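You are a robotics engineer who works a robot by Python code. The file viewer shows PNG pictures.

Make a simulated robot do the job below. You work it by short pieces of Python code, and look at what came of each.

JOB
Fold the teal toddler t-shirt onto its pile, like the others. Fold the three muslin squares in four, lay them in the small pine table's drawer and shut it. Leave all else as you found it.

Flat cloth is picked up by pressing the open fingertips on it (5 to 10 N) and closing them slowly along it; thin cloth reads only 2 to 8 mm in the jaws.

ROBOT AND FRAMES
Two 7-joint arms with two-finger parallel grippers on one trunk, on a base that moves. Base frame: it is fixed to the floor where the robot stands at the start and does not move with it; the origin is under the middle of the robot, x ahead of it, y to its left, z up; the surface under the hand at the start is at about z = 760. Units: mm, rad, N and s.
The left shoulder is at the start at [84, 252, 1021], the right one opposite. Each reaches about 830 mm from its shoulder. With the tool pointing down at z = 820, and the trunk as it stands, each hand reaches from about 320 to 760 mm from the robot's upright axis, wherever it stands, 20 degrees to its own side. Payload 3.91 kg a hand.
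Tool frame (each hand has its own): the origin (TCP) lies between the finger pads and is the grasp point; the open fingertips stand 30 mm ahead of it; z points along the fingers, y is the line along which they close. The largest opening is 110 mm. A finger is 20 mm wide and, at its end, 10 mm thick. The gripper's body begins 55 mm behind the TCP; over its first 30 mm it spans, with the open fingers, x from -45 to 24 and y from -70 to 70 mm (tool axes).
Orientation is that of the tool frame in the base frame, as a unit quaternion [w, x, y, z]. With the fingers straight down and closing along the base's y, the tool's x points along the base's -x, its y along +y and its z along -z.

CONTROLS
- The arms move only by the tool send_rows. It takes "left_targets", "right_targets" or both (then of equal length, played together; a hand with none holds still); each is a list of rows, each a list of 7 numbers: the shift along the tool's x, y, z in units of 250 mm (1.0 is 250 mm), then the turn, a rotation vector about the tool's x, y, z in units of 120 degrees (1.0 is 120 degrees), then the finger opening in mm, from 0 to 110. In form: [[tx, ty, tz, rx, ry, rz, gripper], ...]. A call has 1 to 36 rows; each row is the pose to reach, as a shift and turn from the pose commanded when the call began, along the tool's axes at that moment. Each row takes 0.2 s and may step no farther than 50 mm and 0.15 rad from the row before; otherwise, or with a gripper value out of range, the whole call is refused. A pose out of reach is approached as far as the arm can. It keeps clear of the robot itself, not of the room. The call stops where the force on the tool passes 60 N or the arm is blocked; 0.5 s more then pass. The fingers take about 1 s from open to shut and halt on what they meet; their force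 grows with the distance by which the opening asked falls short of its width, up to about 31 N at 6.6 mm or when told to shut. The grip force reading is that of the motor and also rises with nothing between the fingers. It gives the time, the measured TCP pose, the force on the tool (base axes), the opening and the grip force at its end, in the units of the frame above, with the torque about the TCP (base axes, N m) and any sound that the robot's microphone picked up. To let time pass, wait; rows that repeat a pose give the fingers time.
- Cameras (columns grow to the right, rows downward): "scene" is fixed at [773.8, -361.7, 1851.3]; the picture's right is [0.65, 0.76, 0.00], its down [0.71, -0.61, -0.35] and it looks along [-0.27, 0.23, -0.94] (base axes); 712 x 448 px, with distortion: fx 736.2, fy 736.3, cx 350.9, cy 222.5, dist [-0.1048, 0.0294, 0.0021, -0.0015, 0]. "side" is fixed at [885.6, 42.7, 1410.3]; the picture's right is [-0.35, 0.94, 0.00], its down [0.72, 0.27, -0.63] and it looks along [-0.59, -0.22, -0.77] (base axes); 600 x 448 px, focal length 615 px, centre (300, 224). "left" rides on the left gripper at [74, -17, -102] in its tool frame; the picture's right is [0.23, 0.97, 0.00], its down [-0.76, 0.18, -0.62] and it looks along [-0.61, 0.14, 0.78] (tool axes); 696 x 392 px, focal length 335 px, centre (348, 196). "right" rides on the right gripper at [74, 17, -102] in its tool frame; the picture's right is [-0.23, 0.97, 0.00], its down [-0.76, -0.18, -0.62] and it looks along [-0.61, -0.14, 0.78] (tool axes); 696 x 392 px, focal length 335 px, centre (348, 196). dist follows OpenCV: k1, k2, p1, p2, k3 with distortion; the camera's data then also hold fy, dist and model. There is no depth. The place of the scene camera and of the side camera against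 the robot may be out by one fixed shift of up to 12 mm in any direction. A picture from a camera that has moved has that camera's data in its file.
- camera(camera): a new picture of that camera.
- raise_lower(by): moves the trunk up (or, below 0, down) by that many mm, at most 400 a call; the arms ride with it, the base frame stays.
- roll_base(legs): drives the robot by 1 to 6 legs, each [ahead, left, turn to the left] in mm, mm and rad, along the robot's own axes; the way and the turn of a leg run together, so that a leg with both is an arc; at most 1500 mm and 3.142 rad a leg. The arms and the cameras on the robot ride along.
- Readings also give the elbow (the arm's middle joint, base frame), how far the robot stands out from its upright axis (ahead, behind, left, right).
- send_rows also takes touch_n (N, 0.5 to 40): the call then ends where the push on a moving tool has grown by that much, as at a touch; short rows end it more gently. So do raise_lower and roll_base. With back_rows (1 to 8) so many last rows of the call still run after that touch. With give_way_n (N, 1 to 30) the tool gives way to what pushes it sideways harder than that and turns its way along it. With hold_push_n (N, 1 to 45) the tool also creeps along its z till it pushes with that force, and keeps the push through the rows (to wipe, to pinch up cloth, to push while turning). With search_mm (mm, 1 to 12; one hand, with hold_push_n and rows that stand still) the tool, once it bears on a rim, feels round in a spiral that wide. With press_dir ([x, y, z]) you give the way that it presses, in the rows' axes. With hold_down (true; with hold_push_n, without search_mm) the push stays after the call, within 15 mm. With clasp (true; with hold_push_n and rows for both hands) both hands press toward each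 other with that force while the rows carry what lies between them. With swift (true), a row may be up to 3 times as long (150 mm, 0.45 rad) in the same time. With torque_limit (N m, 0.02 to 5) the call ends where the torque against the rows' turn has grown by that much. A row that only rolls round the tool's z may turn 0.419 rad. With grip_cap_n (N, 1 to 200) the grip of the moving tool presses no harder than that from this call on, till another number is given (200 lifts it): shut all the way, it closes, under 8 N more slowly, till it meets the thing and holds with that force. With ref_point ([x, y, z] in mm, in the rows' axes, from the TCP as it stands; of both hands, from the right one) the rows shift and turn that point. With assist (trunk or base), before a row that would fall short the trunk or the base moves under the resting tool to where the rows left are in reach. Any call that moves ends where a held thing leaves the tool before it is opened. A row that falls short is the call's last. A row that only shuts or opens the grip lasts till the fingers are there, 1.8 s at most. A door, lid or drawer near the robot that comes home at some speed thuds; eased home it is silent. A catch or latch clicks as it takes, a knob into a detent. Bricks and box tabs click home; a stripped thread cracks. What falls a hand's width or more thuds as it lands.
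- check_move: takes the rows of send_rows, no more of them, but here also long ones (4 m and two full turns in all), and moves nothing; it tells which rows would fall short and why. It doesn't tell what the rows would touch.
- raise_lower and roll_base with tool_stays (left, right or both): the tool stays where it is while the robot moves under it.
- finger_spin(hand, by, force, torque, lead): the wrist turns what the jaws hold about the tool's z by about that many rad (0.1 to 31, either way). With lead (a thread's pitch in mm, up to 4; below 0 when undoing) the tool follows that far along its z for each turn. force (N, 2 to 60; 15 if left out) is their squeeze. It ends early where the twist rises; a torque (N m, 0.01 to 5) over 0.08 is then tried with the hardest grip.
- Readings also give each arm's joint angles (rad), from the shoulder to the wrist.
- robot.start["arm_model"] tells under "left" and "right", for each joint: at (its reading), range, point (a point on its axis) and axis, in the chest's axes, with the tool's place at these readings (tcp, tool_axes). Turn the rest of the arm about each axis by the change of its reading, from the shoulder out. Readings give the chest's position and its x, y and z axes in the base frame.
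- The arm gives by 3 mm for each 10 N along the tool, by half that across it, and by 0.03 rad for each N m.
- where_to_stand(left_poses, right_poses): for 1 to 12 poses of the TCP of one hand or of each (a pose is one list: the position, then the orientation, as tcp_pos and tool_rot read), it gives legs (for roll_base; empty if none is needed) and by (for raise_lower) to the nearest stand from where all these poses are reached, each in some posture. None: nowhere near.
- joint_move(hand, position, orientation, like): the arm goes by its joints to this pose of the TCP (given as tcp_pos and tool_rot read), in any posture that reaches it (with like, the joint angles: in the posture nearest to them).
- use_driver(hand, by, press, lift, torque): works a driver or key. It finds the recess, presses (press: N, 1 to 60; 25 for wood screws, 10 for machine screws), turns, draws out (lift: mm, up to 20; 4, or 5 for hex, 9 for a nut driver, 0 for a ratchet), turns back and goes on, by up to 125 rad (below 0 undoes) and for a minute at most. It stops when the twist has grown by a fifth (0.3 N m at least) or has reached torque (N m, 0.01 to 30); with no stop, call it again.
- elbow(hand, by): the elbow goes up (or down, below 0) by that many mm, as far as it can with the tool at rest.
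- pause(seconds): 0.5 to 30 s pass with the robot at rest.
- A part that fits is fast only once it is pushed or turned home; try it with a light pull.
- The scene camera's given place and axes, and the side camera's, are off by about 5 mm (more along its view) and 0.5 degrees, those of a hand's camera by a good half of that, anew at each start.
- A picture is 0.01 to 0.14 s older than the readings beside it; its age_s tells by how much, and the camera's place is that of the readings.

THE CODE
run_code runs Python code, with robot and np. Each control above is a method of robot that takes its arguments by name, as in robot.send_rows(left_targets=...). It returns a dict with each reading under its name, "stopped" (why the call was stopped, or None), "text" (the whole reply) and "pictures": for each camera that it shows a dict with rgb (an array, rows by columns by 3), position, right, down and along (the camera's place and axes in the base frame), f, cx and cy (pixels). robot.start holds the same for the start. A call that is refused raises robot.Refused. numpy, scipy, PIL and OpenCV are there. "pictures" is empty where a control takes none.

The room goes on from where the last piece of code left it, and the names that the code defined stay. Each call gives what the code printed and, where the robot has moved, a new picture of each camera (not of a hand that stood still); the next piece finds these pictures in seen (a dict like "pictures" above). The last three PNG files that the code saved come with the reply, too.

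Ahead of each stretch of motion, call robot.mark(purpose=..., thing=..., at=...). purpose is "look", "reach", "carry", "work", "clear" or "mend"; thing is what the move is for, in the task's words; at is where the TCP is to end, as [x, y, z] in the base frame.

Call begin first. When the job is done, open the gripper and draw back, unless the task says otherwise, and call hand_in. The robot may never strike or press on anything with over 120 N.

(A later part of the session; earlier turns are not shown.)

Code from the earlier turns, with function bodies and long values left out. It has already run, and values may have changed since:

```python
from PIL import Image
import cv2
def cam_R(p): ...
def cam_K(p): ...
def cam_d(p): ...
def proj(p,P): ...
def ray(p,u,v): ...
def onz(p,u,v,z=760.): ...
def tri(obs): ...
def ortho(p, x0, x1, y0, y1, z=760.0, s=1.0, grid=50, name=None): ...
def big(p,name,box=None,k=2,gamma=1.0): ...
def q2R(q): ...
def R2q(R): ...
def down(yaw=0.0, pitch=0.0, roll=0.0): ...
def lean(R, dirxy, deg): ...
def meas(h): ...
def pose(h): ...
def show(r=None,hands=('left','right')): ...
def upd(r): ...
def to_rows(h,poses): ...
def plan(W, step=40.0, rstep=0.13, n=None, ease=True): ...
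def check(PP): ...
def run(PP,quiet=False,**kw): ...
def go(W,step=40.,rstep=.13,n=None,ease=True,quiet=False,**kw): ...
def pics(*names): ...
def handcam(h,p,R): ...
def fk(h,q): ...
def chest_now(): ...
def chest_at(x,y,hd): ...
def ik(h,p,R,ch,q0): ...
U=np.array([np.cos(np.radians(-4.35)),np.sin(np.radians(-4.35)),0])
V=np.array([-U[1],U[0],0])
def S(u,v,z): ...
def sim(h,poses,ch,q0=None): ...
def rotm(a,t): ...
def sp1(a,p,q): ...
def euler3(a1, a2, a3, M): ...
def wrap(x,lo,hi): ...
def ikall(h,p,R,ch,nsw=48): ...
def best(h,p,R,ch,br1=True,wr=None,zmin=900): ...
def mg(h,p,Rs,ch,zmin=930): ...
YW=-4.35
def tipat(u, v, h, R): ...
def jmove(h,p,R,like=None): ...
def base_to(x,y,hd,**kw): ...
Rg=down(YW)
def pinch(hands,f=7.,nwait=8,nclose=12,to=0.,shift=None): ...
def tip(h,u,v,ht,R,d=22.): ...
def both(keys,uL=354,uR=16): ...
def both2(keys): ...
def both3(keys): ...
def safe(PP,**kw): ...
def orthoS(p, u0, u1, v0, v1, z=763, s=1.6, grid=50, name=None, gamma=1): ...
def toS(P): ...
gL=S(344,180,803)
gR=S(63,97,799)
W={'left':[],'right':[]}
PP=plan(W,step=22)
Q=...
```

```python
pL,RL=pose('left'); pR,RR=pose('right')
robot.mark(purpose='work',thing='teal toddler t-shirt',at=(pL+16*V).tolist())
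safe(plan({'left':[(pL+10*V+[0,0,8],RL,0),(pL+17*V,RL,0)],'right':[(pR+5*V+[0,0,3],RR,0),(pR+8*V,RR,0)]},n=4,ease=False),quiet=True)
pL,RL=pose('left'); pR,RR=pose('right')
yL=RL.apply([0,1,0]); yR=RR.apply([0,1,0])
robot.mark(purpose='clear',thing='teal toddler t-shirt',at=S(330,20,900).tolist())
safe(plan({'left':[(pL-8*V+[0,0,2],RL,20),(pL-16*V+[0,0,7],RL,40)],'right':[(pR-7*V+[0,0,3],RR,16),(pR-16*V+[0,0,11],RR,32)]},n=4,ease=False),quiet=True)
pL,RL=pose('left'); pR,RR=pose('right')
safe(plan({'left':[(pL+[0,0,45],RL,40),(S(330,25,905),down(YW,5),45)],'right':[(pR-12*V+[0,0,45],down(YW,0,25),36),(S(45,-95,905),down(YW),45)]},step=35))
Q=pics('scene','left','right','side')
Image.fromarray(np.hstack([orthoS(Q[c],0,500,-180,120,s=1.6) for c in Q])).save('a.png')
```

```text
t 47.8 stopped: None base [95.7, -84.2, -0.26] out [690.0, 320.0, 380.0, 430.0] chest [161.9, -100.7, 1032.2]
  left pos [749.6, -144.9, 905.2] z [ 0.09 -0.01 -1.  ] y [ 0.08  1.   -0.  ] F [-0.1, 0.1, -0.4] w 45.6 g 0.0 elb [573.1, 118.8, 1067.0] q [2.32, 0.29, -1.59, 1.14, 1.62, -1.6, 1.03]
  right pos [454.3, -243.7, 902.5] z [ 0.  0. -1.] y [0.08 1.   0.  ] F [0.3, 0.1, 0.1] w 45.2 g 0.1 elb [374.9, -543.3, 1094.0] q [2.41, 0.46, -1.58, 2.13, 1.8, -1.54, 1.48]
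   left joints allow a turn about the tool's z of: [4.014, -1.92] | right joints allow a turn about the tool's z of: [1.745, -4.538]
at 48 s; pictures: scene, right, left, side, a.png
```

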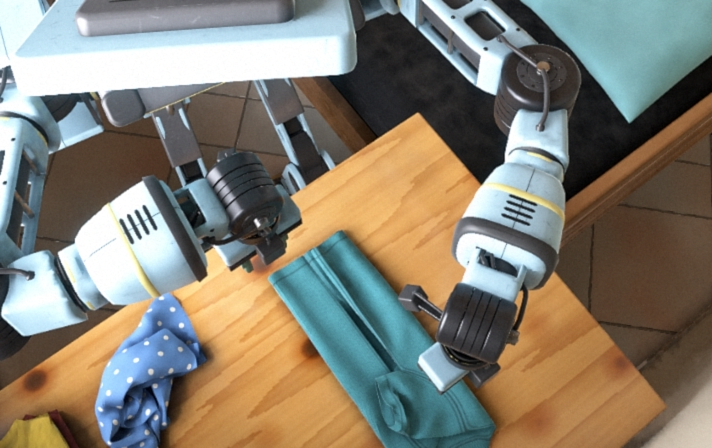

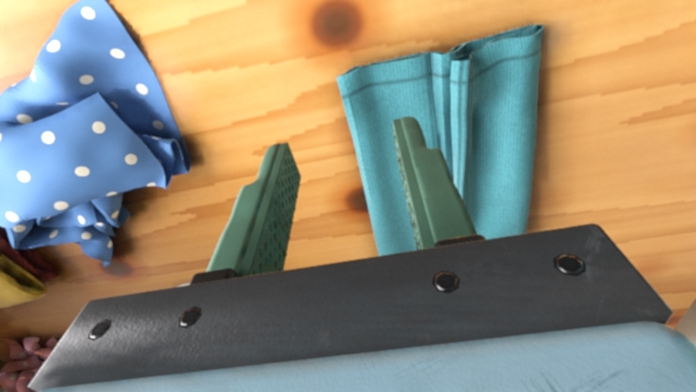

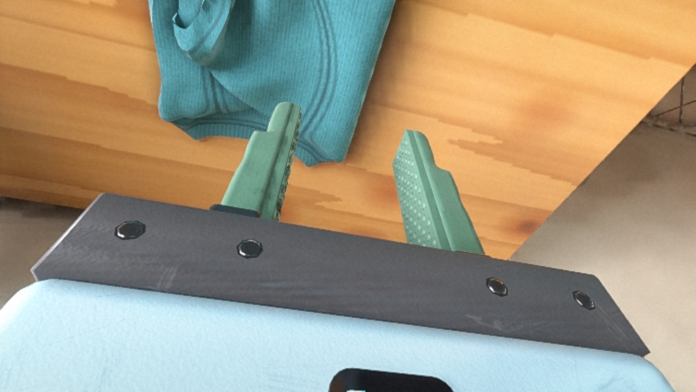

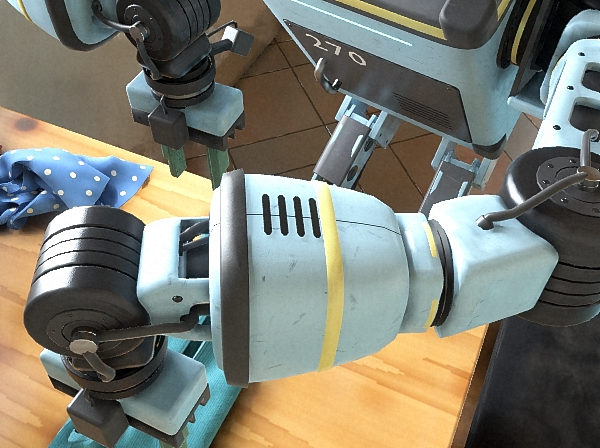

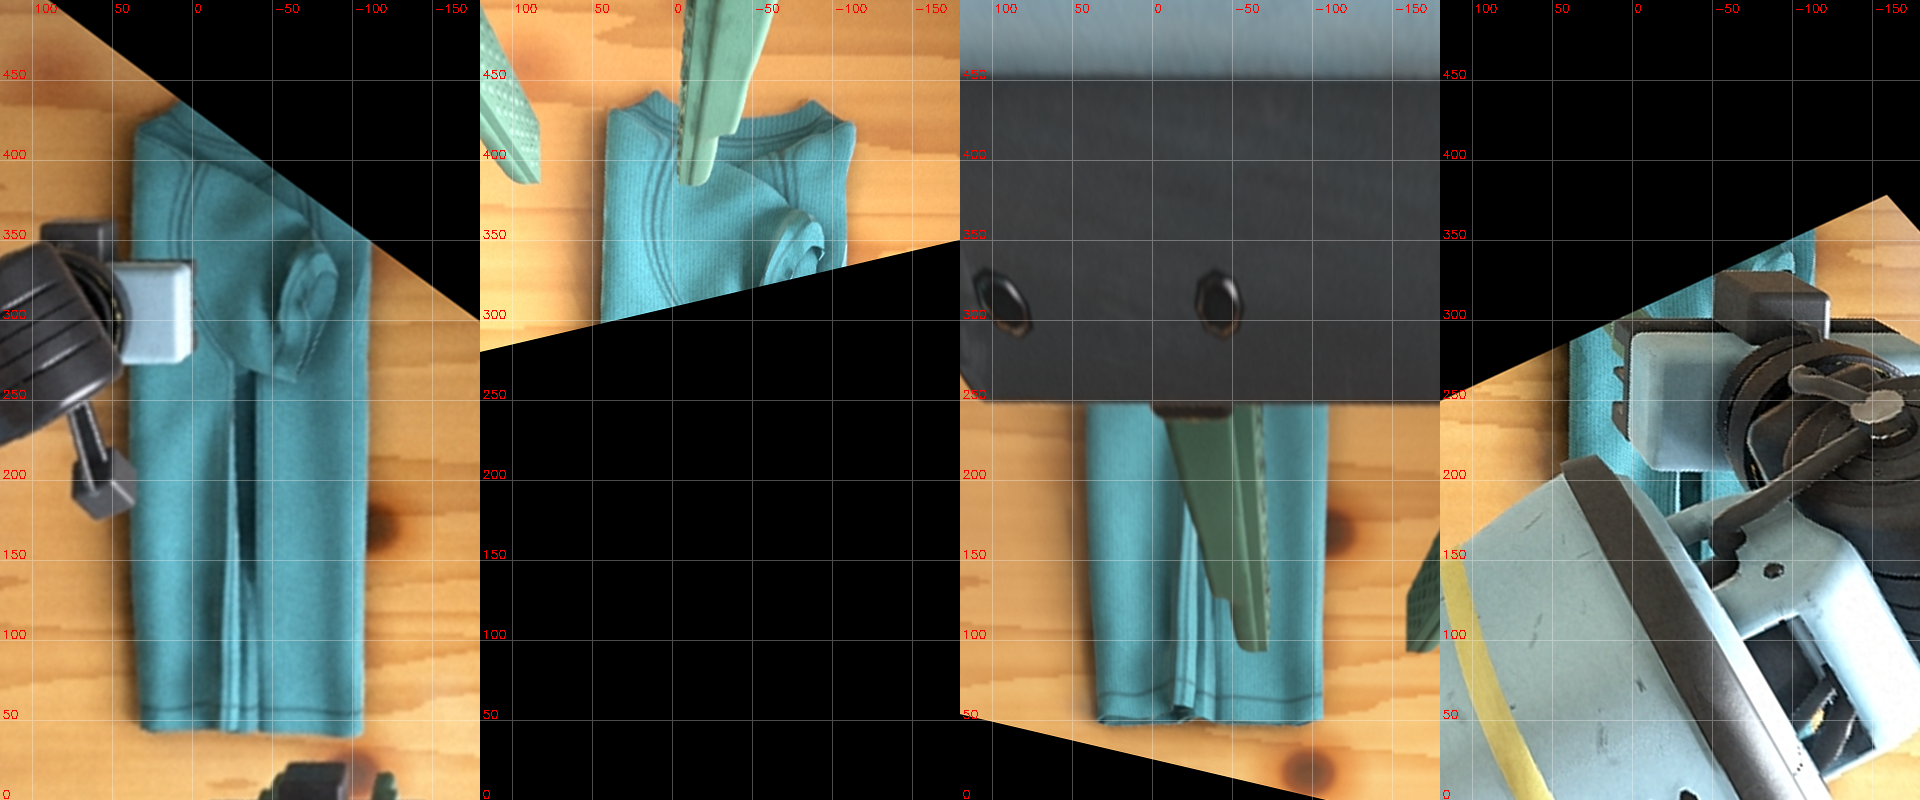

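```python
big(Q['right'],'a.png',box=(320,10,570,200),k=5)
big(Q['left'],'b.png',box=(130,0,420,190),k=4)
big(Q['scene'],'c.png',box=(250,210,520,448),k=4)
```

```text
at 48 s; pictures: a.png, b.png, c.png
```

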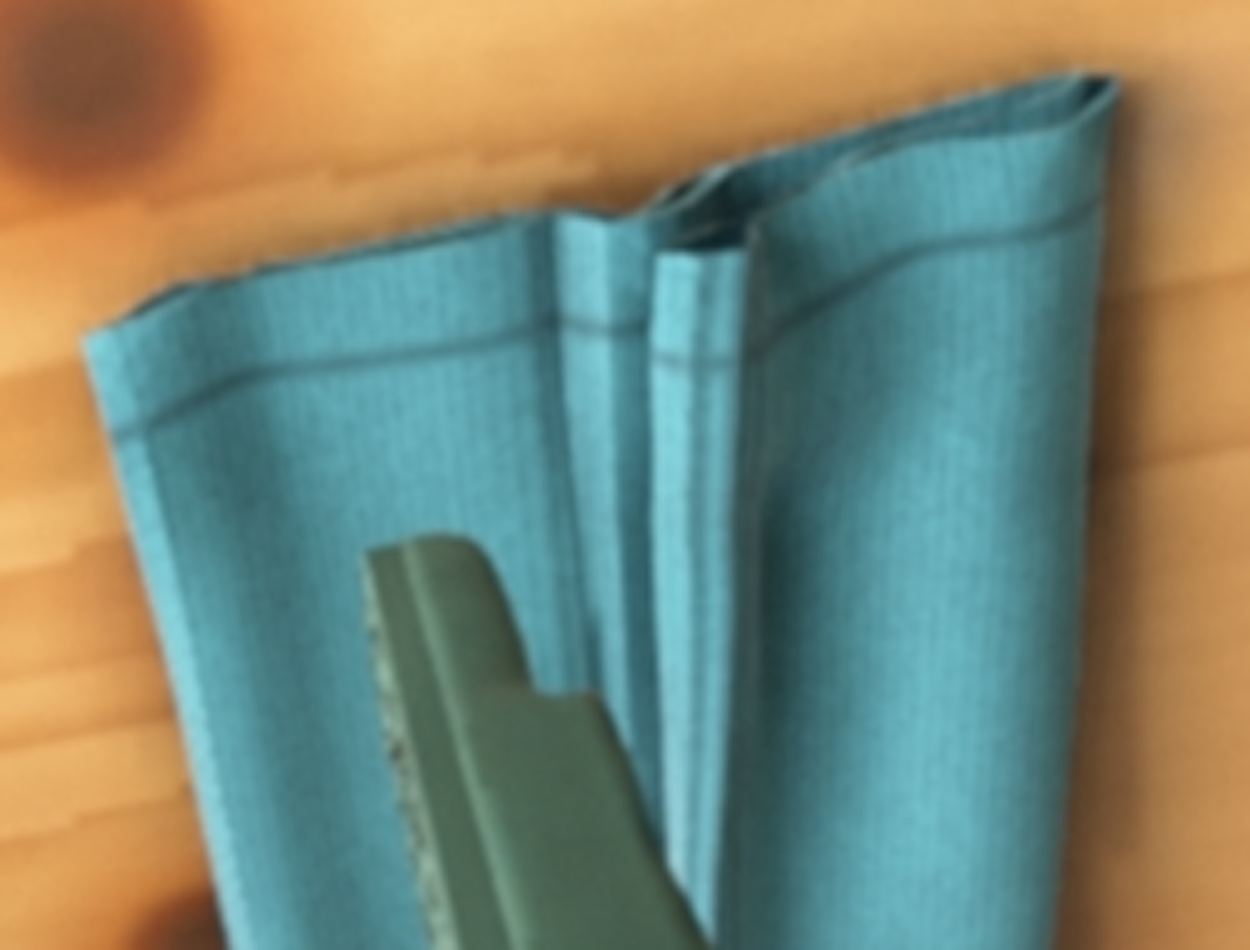

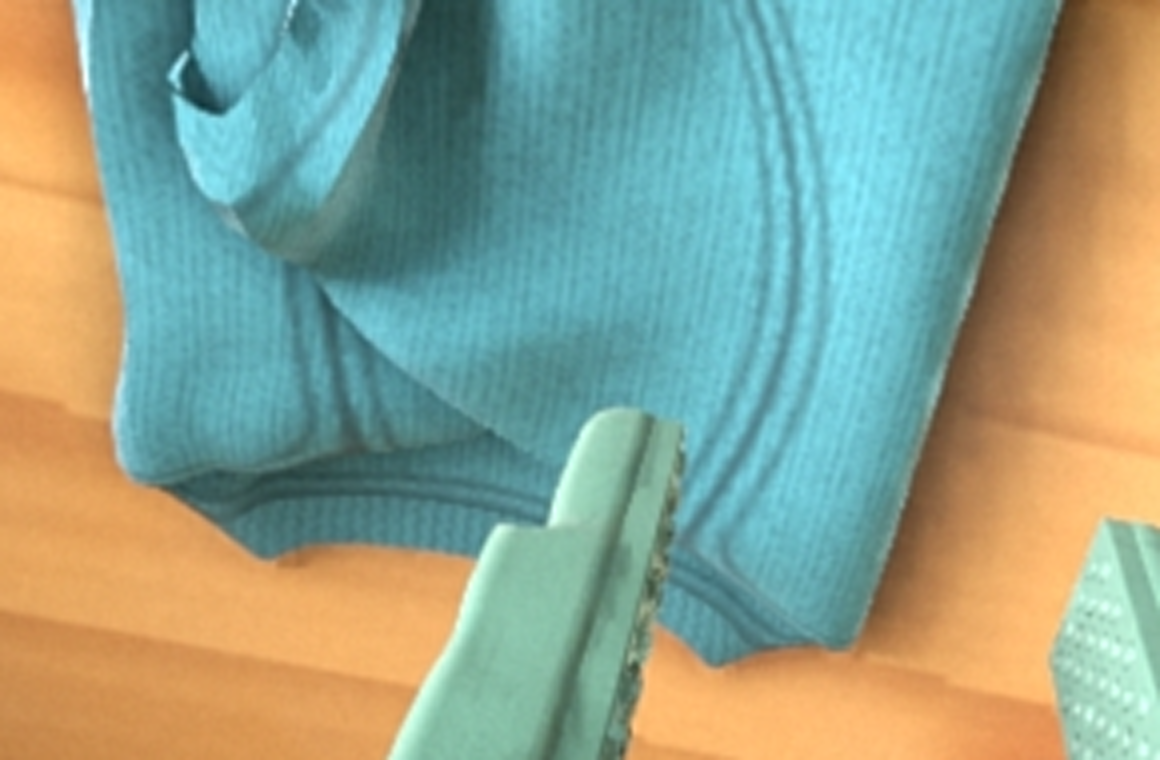

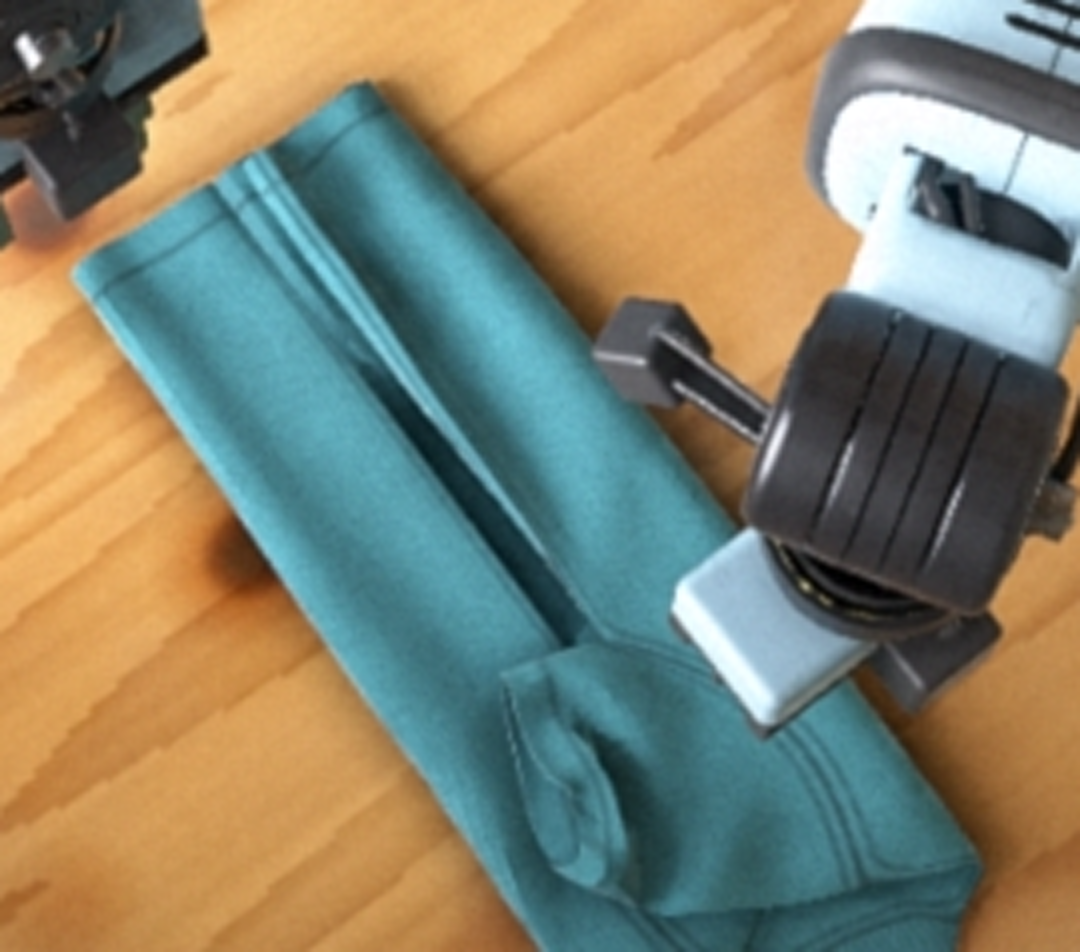

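```python
RLs=down(YW-90); RRs=down(YW+90)
W={'left':[(tip('left',328,-5,55,RLs,30),RLs,28),(tip('left',328,-35,25,RLs,30),RLs,28)],
   'right':[(S(40,-110,890),down(YW+80),40),(S(40,-110,885),RRs,40)]}
PP=plan(W,step=35)
robot.mark(purpose='mend',thing='sleeve of the teal toddler t-shirt',at=tip('left',326,-104,16,RLs,30).tolist())
if safe(PP,quiet=True):
    PP=plan({'left':[(tip('left',327,-62,20,RLs,30),RLs,28),(tip('left',326,-88,13,RLs,30),RLs,28),(tip('left',326,-102,13,RLs,30),RLs,28),(tip('left',320,-106,50,RLs,30),RLs,28),(tip('left',260,10,110,RLs,30),RLs,36)]},step=18)
    safe(PP)
Q=pics('scene','left','right','side')
Image.fromarray(np.hstack([orthoS(Q[c],0,500,-180,120,s=1.6) for c in Q])).save('a.png')
```

```text
NOT RUN: left hand would fall short: row 6, 7, 8 (row 6: the arm would meet the robot's body; short by 5.0 mm and 0.0 rad; another posture of the arm reaches the last pose; with assist the robot looks for a place from which the rows are in reach)
at 51 s; pictures: scene, right, left, side, a.png
```

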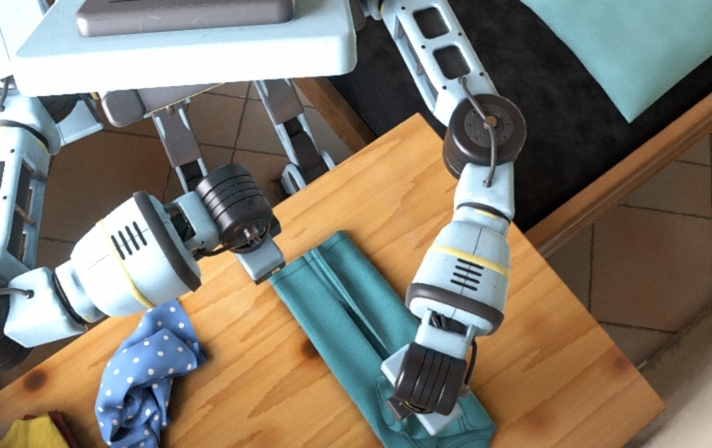

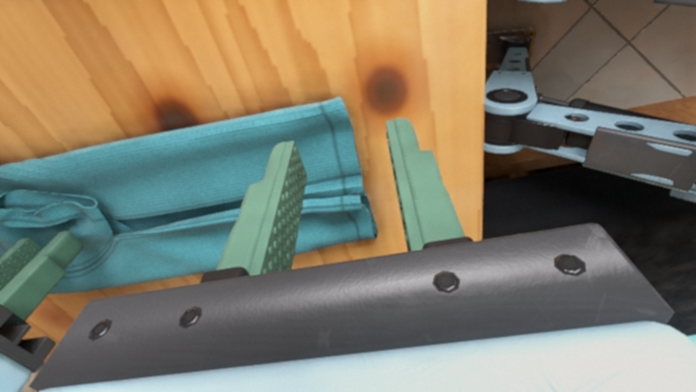

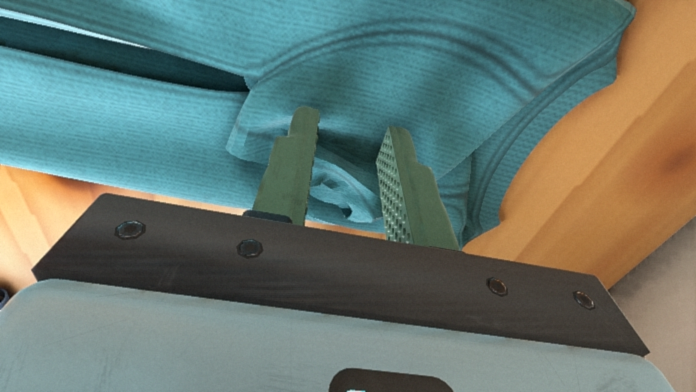

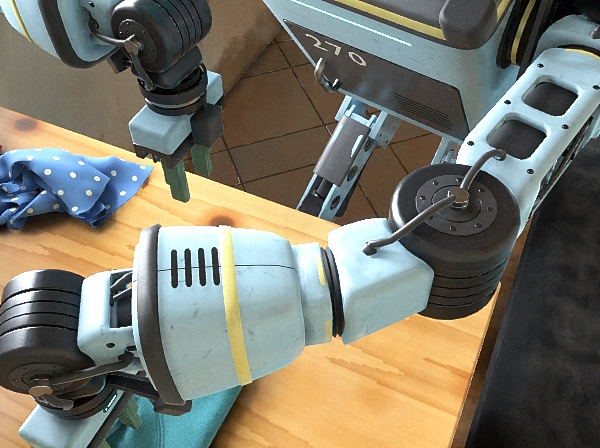

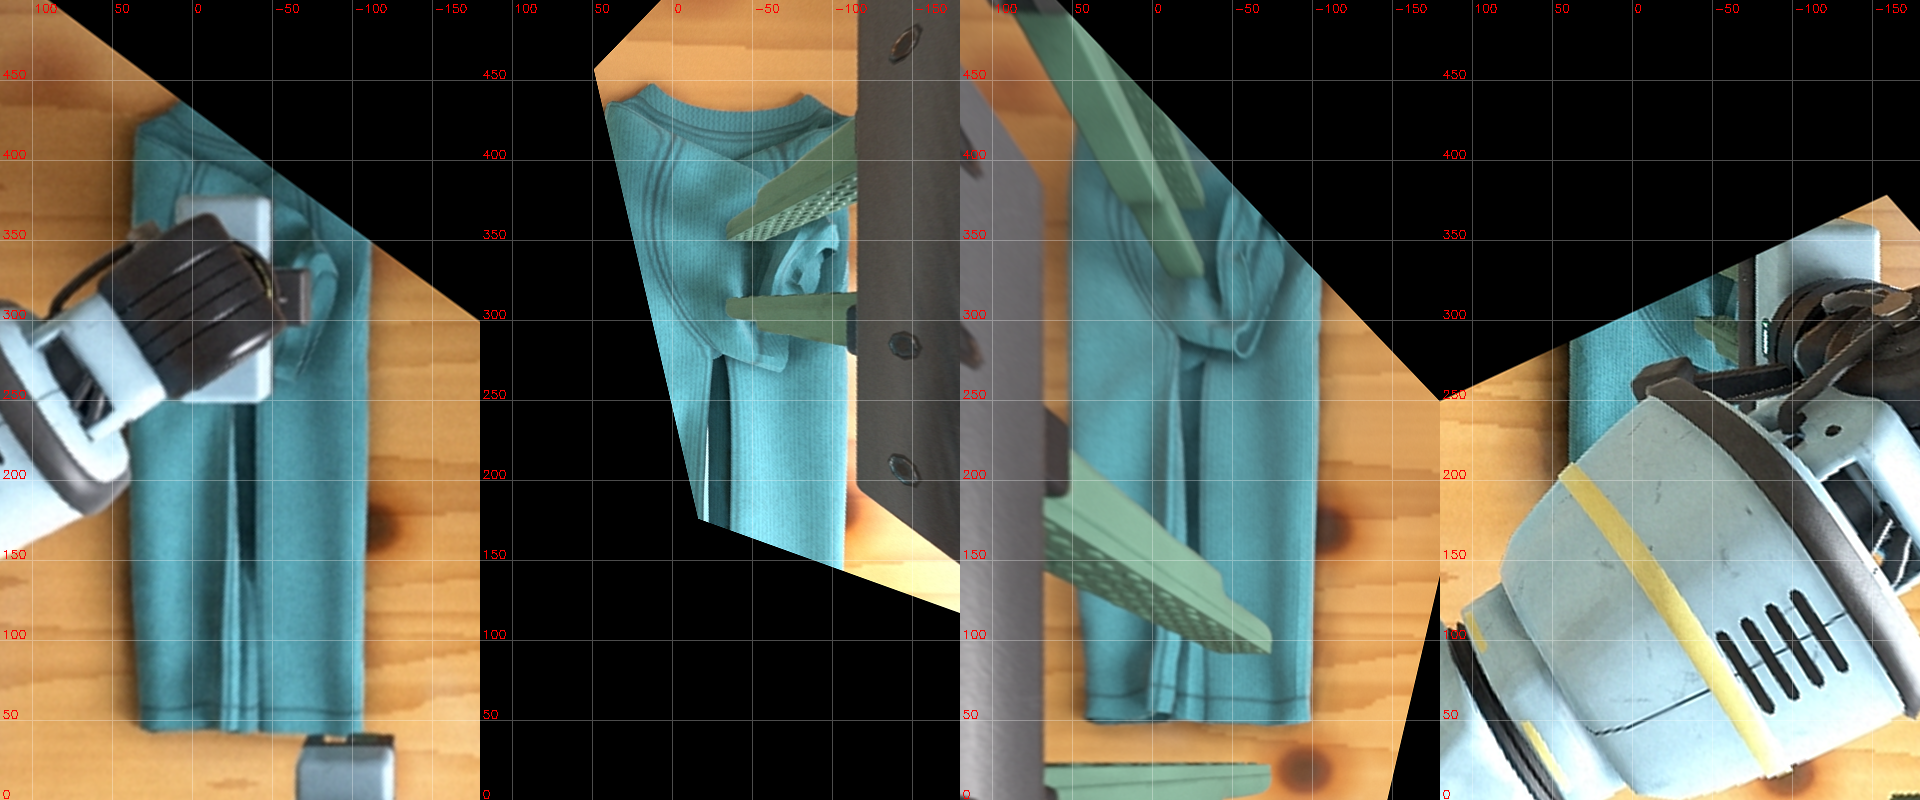

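```python
Ra=lean(RLs,-V,6); Rb=lean(RLs,-V,10)
PP=plan({'left':[(tip('left',328,-62,19,Ra,30),Ra,28),(tip('left',327,-86,12,Rb,30),Rb,28),(tip('left',327,-100,12,Rb,30),Rb,28),(tip('left',322,-103,50,Rb,30),Rb,28),(tip('left',260,15,110,Rb,30),Rb,36)]},step=20)
safe(PP)
Q=pics('scene','left','right','side')
Image.fromarray(np.hstack([orthoS(Q[c],0,500,-180,120,s=1.6) for c in Q])).save('a.png')
```

```text
t 55.1 stopped: None base [95.7, -84.2, -0.26] out [640.0, 320.0, 440.0, 450.0] chest [162.0, -100.4, 1031.1]
  left pos [679.1, -143.7, 903.9] z [-0.02 -0.18 -0.98] y [ 1.   -0.08 -0.  ] F [-0.1, -0.2, -0.4] w 35.8 g 0.0 elb [573.9, 174.9, 1045.9] q [2.25, 0.46, -1.47, 1.5, 1.69, -1.54, -0.34]
   left joints allow a turn about the tool's z of: [2.618, -3.316]
at 55 s; pictures: scene, left, side, a.png
```

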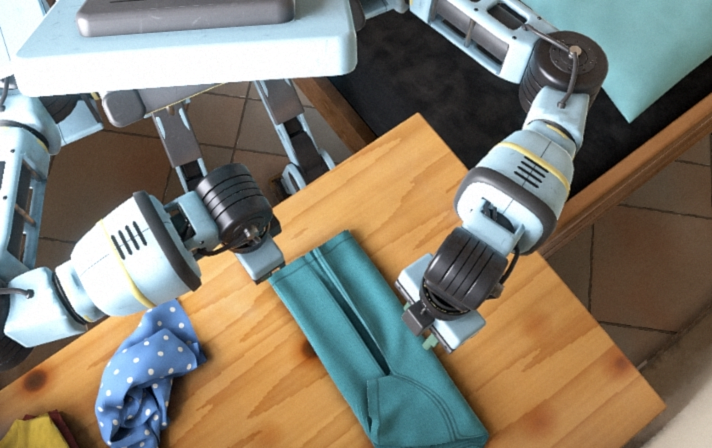

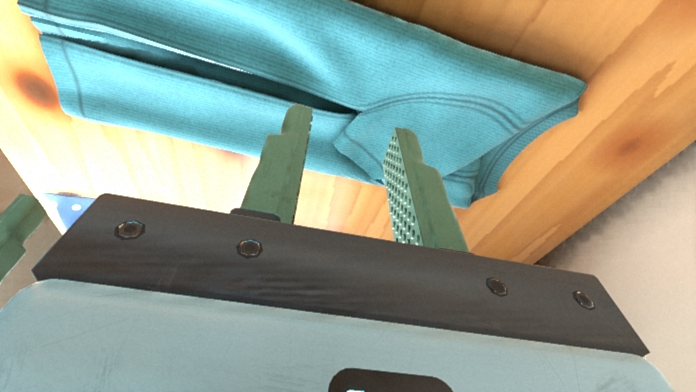

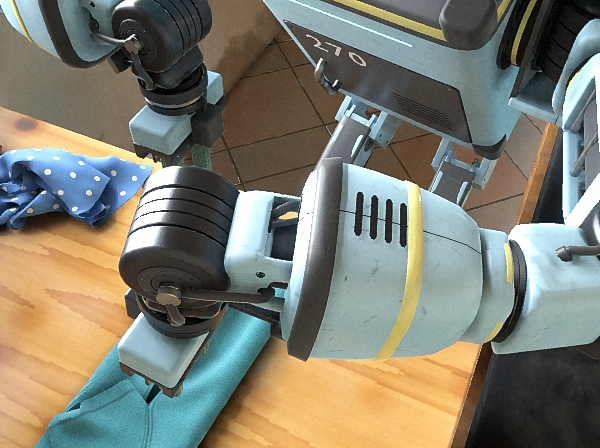

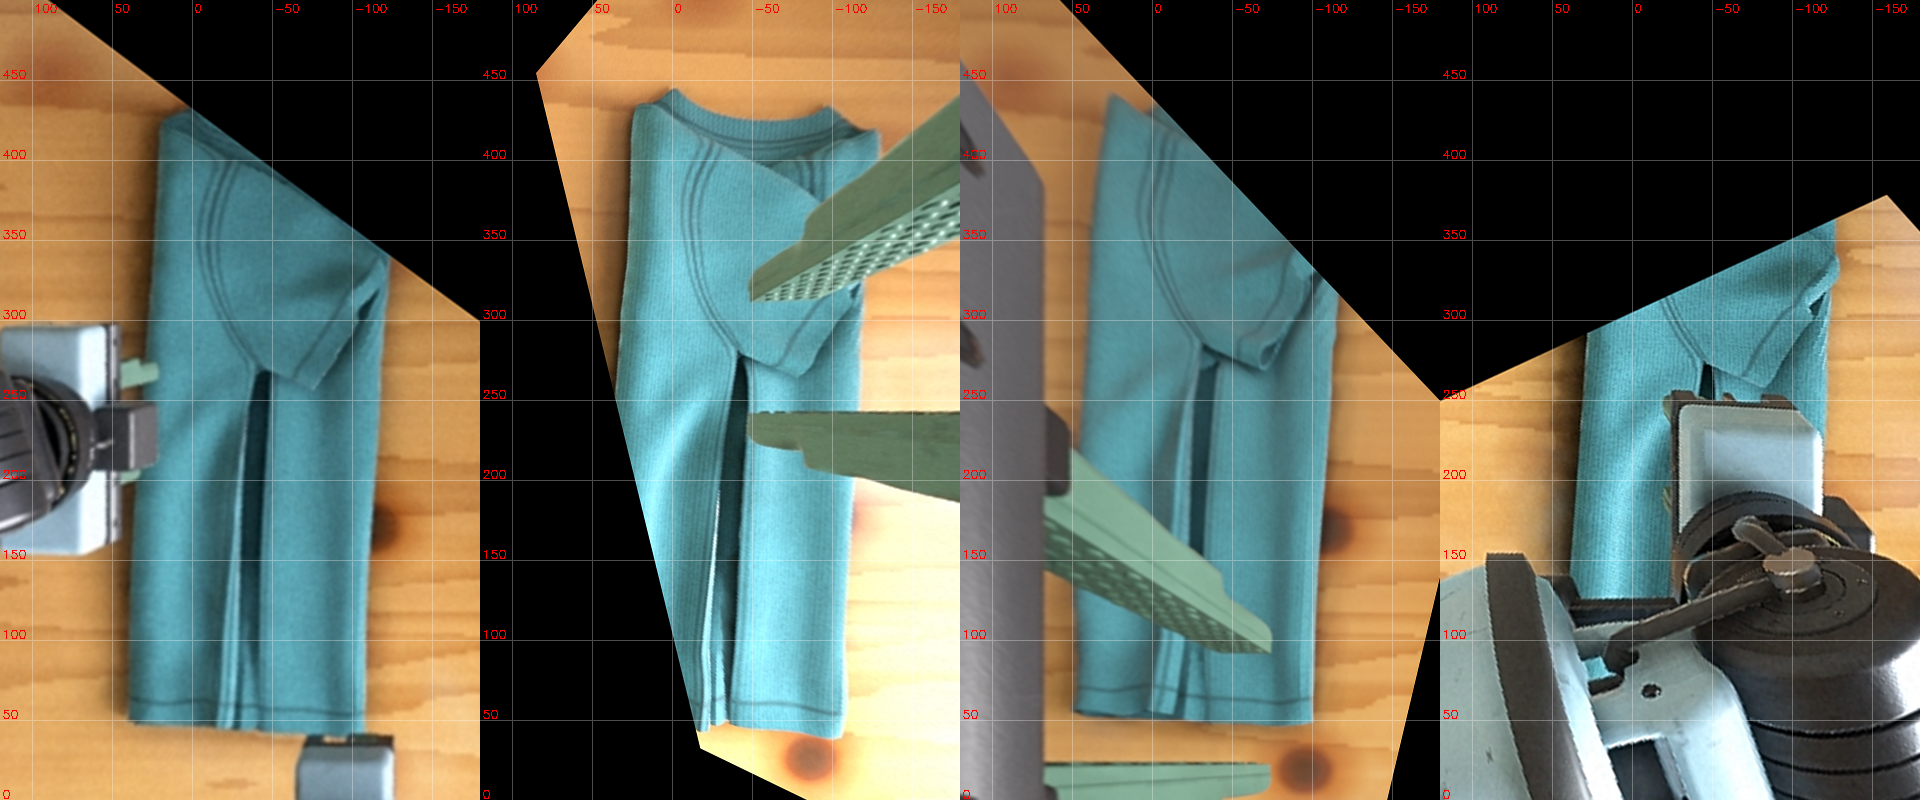

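```python
RLh=lean(down(YW-2-90),-V,10); RRh=lean(down(YW-2+90),V,10)
gL=tip('left',58,27,14,RLh,30); gR=tip('right',54,-93,14,RRh,30)
PP=plan({'left':[(tip('left',90,35,70,RLh,30),RLh,30),(gL,RLh,30)],'right':[(tip('right',52,-100,55,RRh,30),RRh,30),(gR,RRh,30)]},step=35)
robot.mark(purpose='reach',thing='teal toddler t-shirt',at=gL.tolist())
safe(PP)
Q=pics('left','right')
Image.fromarray(np.hstack([orthoS(Q[c],0,150,-140,70,z=768,s=3.5,grid=25) for c in Q])).save('a.png')
```

```text
t 57.1 stopped: None base [95.7, -84.2, -0.26] out [460.0, 320.0, 460.0, 460.0] chest [162.0, -100.6, 1031.4]
  left pos [477.5, -116.4, 808.6] z [-0.01 -0.17 -0.99] y [ 0.99 -0.11  0.  ] F [-0.1, -0.1, -0.2] w 29.6 g 0.2 elb [569.0, 211.0, 1004.0] q [2.12, 0.57, -1.6, 2.26, 1.45, -1.39, 0.28]
  right pos [463.8, -247.0, 801.1] z [ 0.01  0.17 -0.99] y [-0.99  0.11  0.01] F [-0.1, 0.0, 0.1] w 30.2 g 0.0 elb [360.9, -571.0, 994.0] q [2.09, 0.56, -1.58, 2.15, 1.51, -1.4, -0.13]
   left joints allow a turn about the tool's z of: [3.142, -2.793] | right joints allow a turn about the tool's z of: [3.142, -2.793]
at 57 s; pictures: scene, right, left, side, a.png
```

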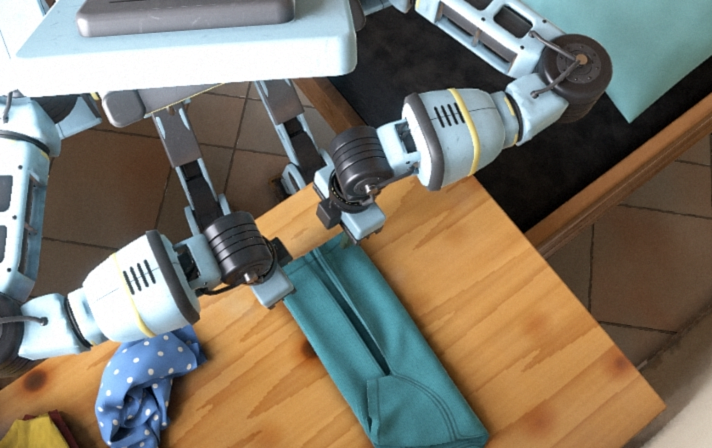

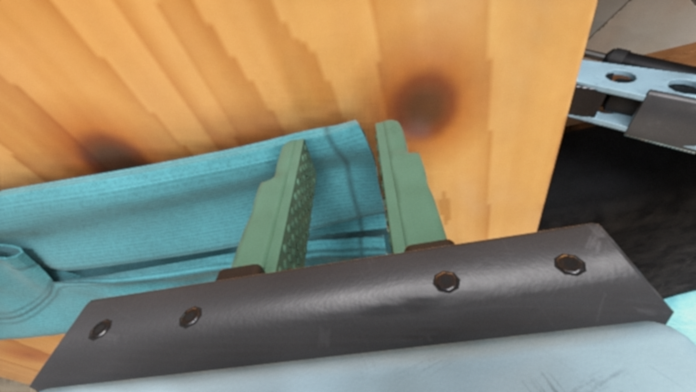

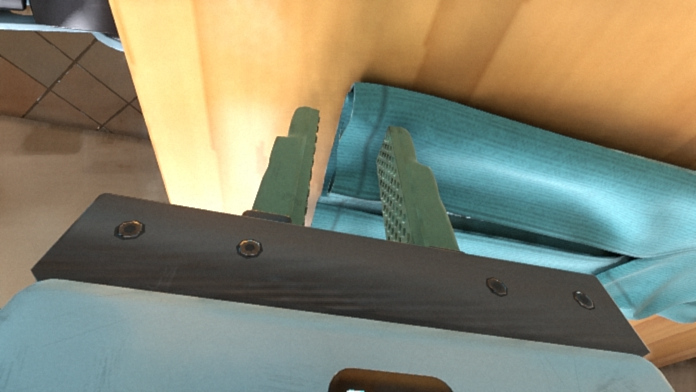

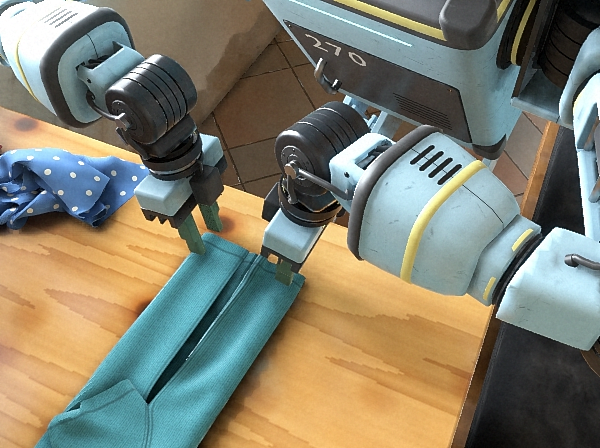

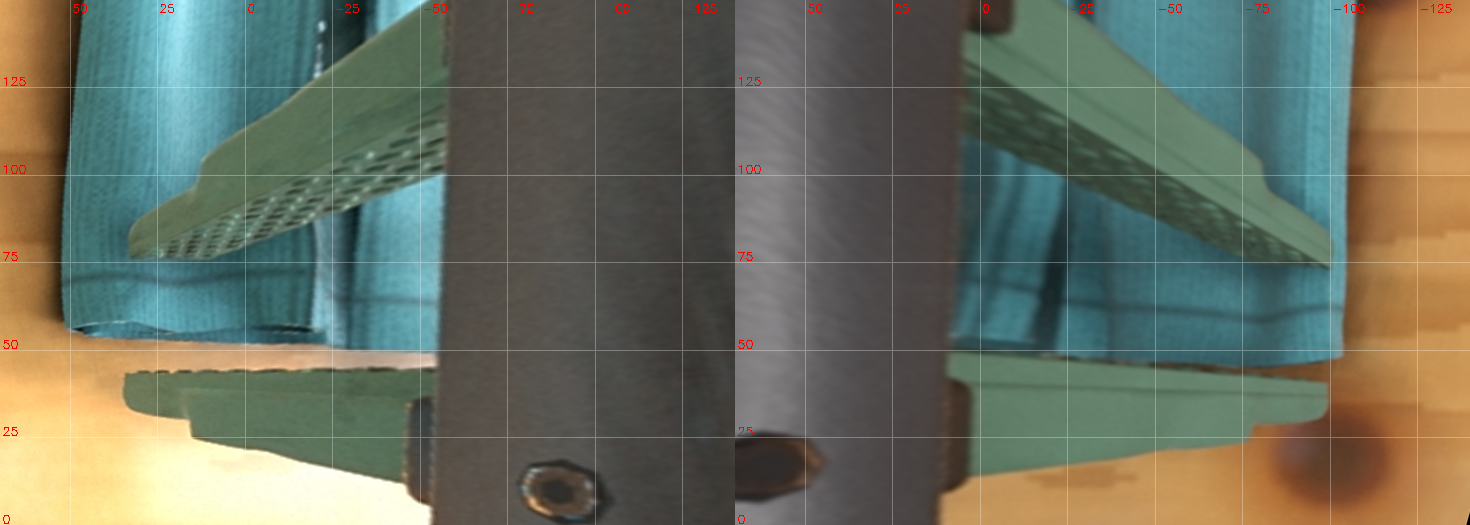

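```python
safe(plan({'left':[(tip('left',63,32,8,RLh,30),RLh,30)],'right':[(tip('right',56,-91,8,RRh,30),RRh,30)]},n=2,ease=False),quiet=True)
pinch(['left','right'],f=7,nwait=5,nclose=9,shift={'left':12,'right':-12})
Q=pics('left','right')
Image.fromarray(np.hstack([cv2.resize(Q[h]['rgb'][40:260,220:480],None,fx=3,fy=3,interpolation=cv2.INTER_CUBIC) for h in Q])).save('a.png')
```

```text
t 61.4 stopped: None base [95.7, -84.2, -0.26] out [470.0, 320.0, 470.0, 460.0] chest [161.0, -100.6, 1031.5]
  left pos [494.2, -115.7, 793.7] z [-0.02 -0.17 -0.99] y [ 0.99 -0.11  0.  ] F [-2.4, 0.9, 8.6] w 3.4 g 27.2 elb [566.9, 216.9, 994.1] q [2.09, 0.59, -1.62, 2.22, 1.42, -1.37, 0.21]
  right pos [476.2, -245.5, 790.7] z [ 0.02  0.18 -0.98] y [-0.99  0.11 -0.  ] F [-1.4, 0.3, 5.9] w 3.2 g 28.1 elb [363.0, -566.9, 986.0] q [2.06, 0.55, -1.59, 2.11, 1.48, -1.38, -0.16]
   left joints allow a turn about the tool's z of: [3.142, -2.793] | right joints allow a turn about the tool's z of: [3.142, -2.793]
at 61 s; pictures: scene, right, left, side, a.png
```

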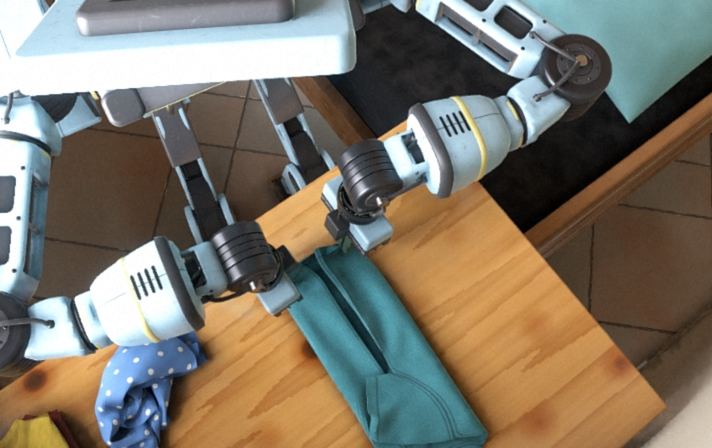

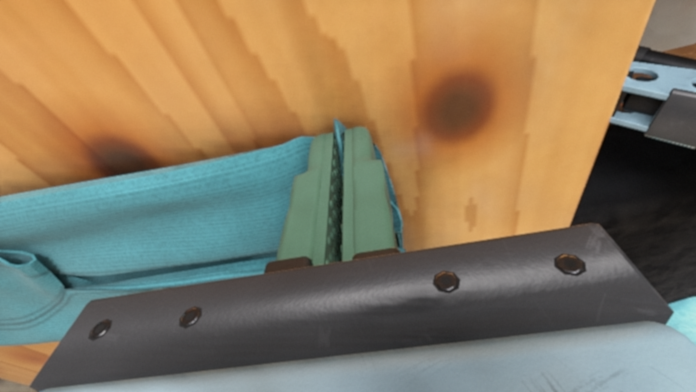

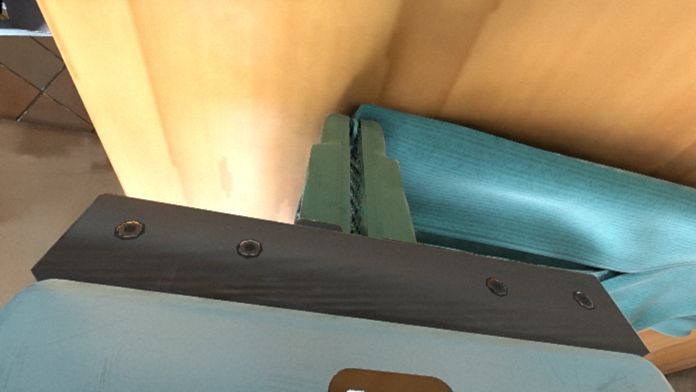

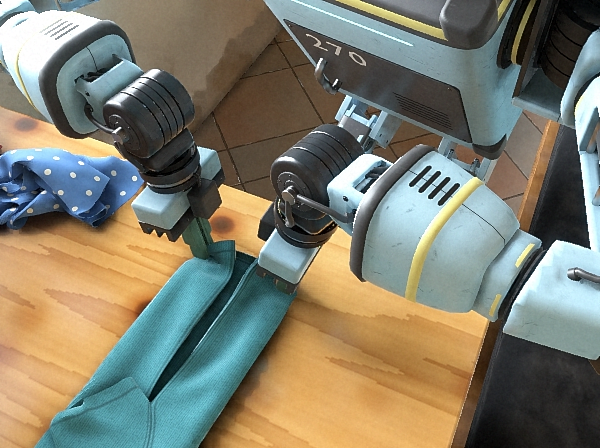

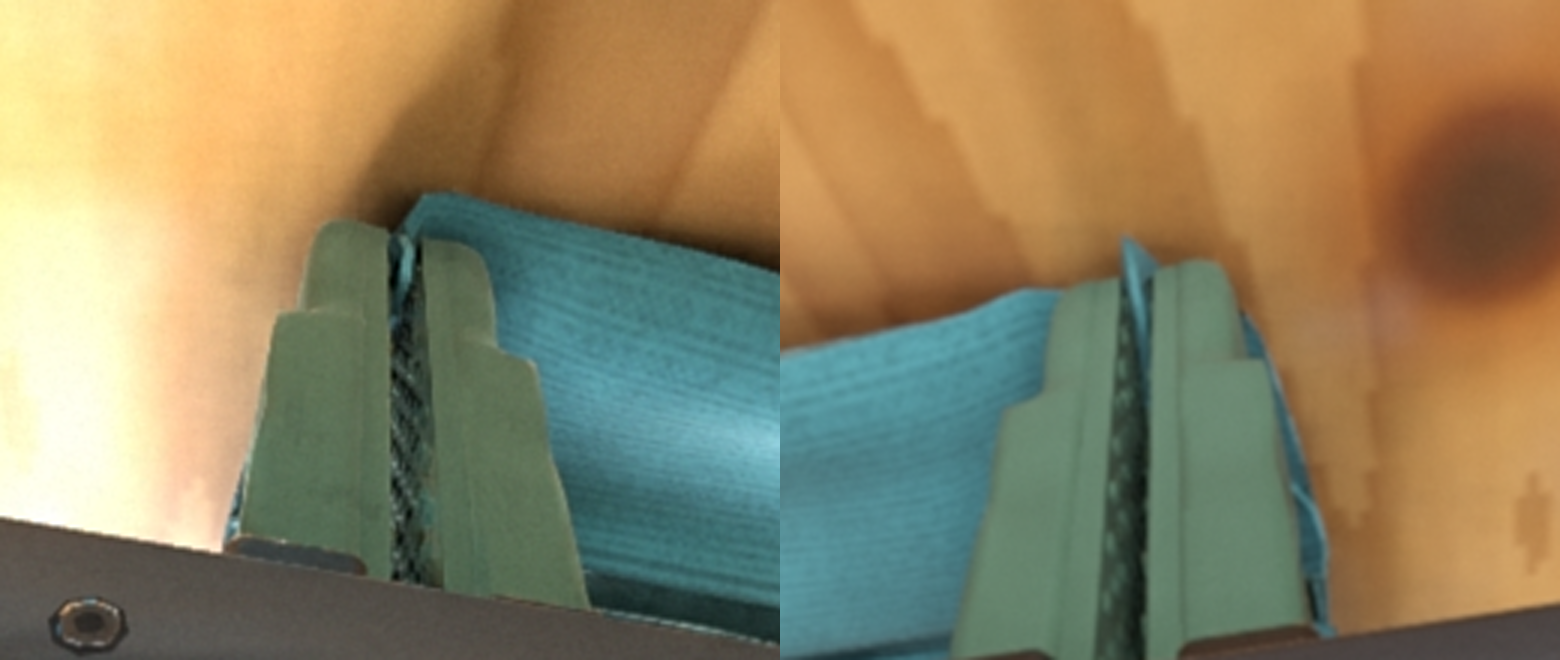

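```python
def hh(keys):
    W={'left':[],'right':[]}
    for u,vc,ht,sp,pt in keys:
        RL=lean(RLh,U,pt); RR=lean(RRh,U,pt)
        W['left'].append((tip('left',u+3,vc+sp/2,ht,RL,30),RL,0)); W['right'].append((tip('right',u-3,vc-sp/2,ht,RR,30),RR,0))
    return W
PP=plan(hh([(78,-30,35,127,0),(95,-31,100,130,0),(125,-32,165,131,0)]),step=26)
robot.mark(purpose='work',thing='teal toddler t-shirt',at=PP['left'][-1][0].tolist())
safe(PP)
Q=pics('scene','left','right','side')
Image.fromarray(np.hstack([orthoS(Q[c],0,500,-180,120,s=1.6) for c in Q])).save('a.png')
```

```text
t 63.5 stopped: None base [95.7, -84.2, -0.26] out [530.0, 320.0, 480.0, 440.0] chest [162.2, -100.7, 1030.8]
  left pos [548.9, -115.1, 955.2] z [-0.02 -0.18 -0.98] y [ 0.99 -0.11  0.  ] F [-0.2, -0.3, -0.6] w 3.4 g 26.6 elb [562.1, 220.0, 1076.1] q [2.35, 0.59, -1.39, 1.99, 1.82, -1.58, 0.02]
  right pos [533.7, -255.5, 951.1] z [ 0.01  0.17 -0.99] y [-0.99  0.11  0.01] F [0.2, 0.6, -0.2] w 3.2 g 27.6 elb [377.9, -545.8, 1069.0] q [2.32, 0.46, -1.39, 1.83, 1.83, -1.62, -0.32]
   left joints allow a turn about the tool's z of: [2.967, -3.142] | right joints allow a turn about the tool's z of: [3.665, -2.618]
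at 64 s; pictures: scene, right, left, side, a.png
```

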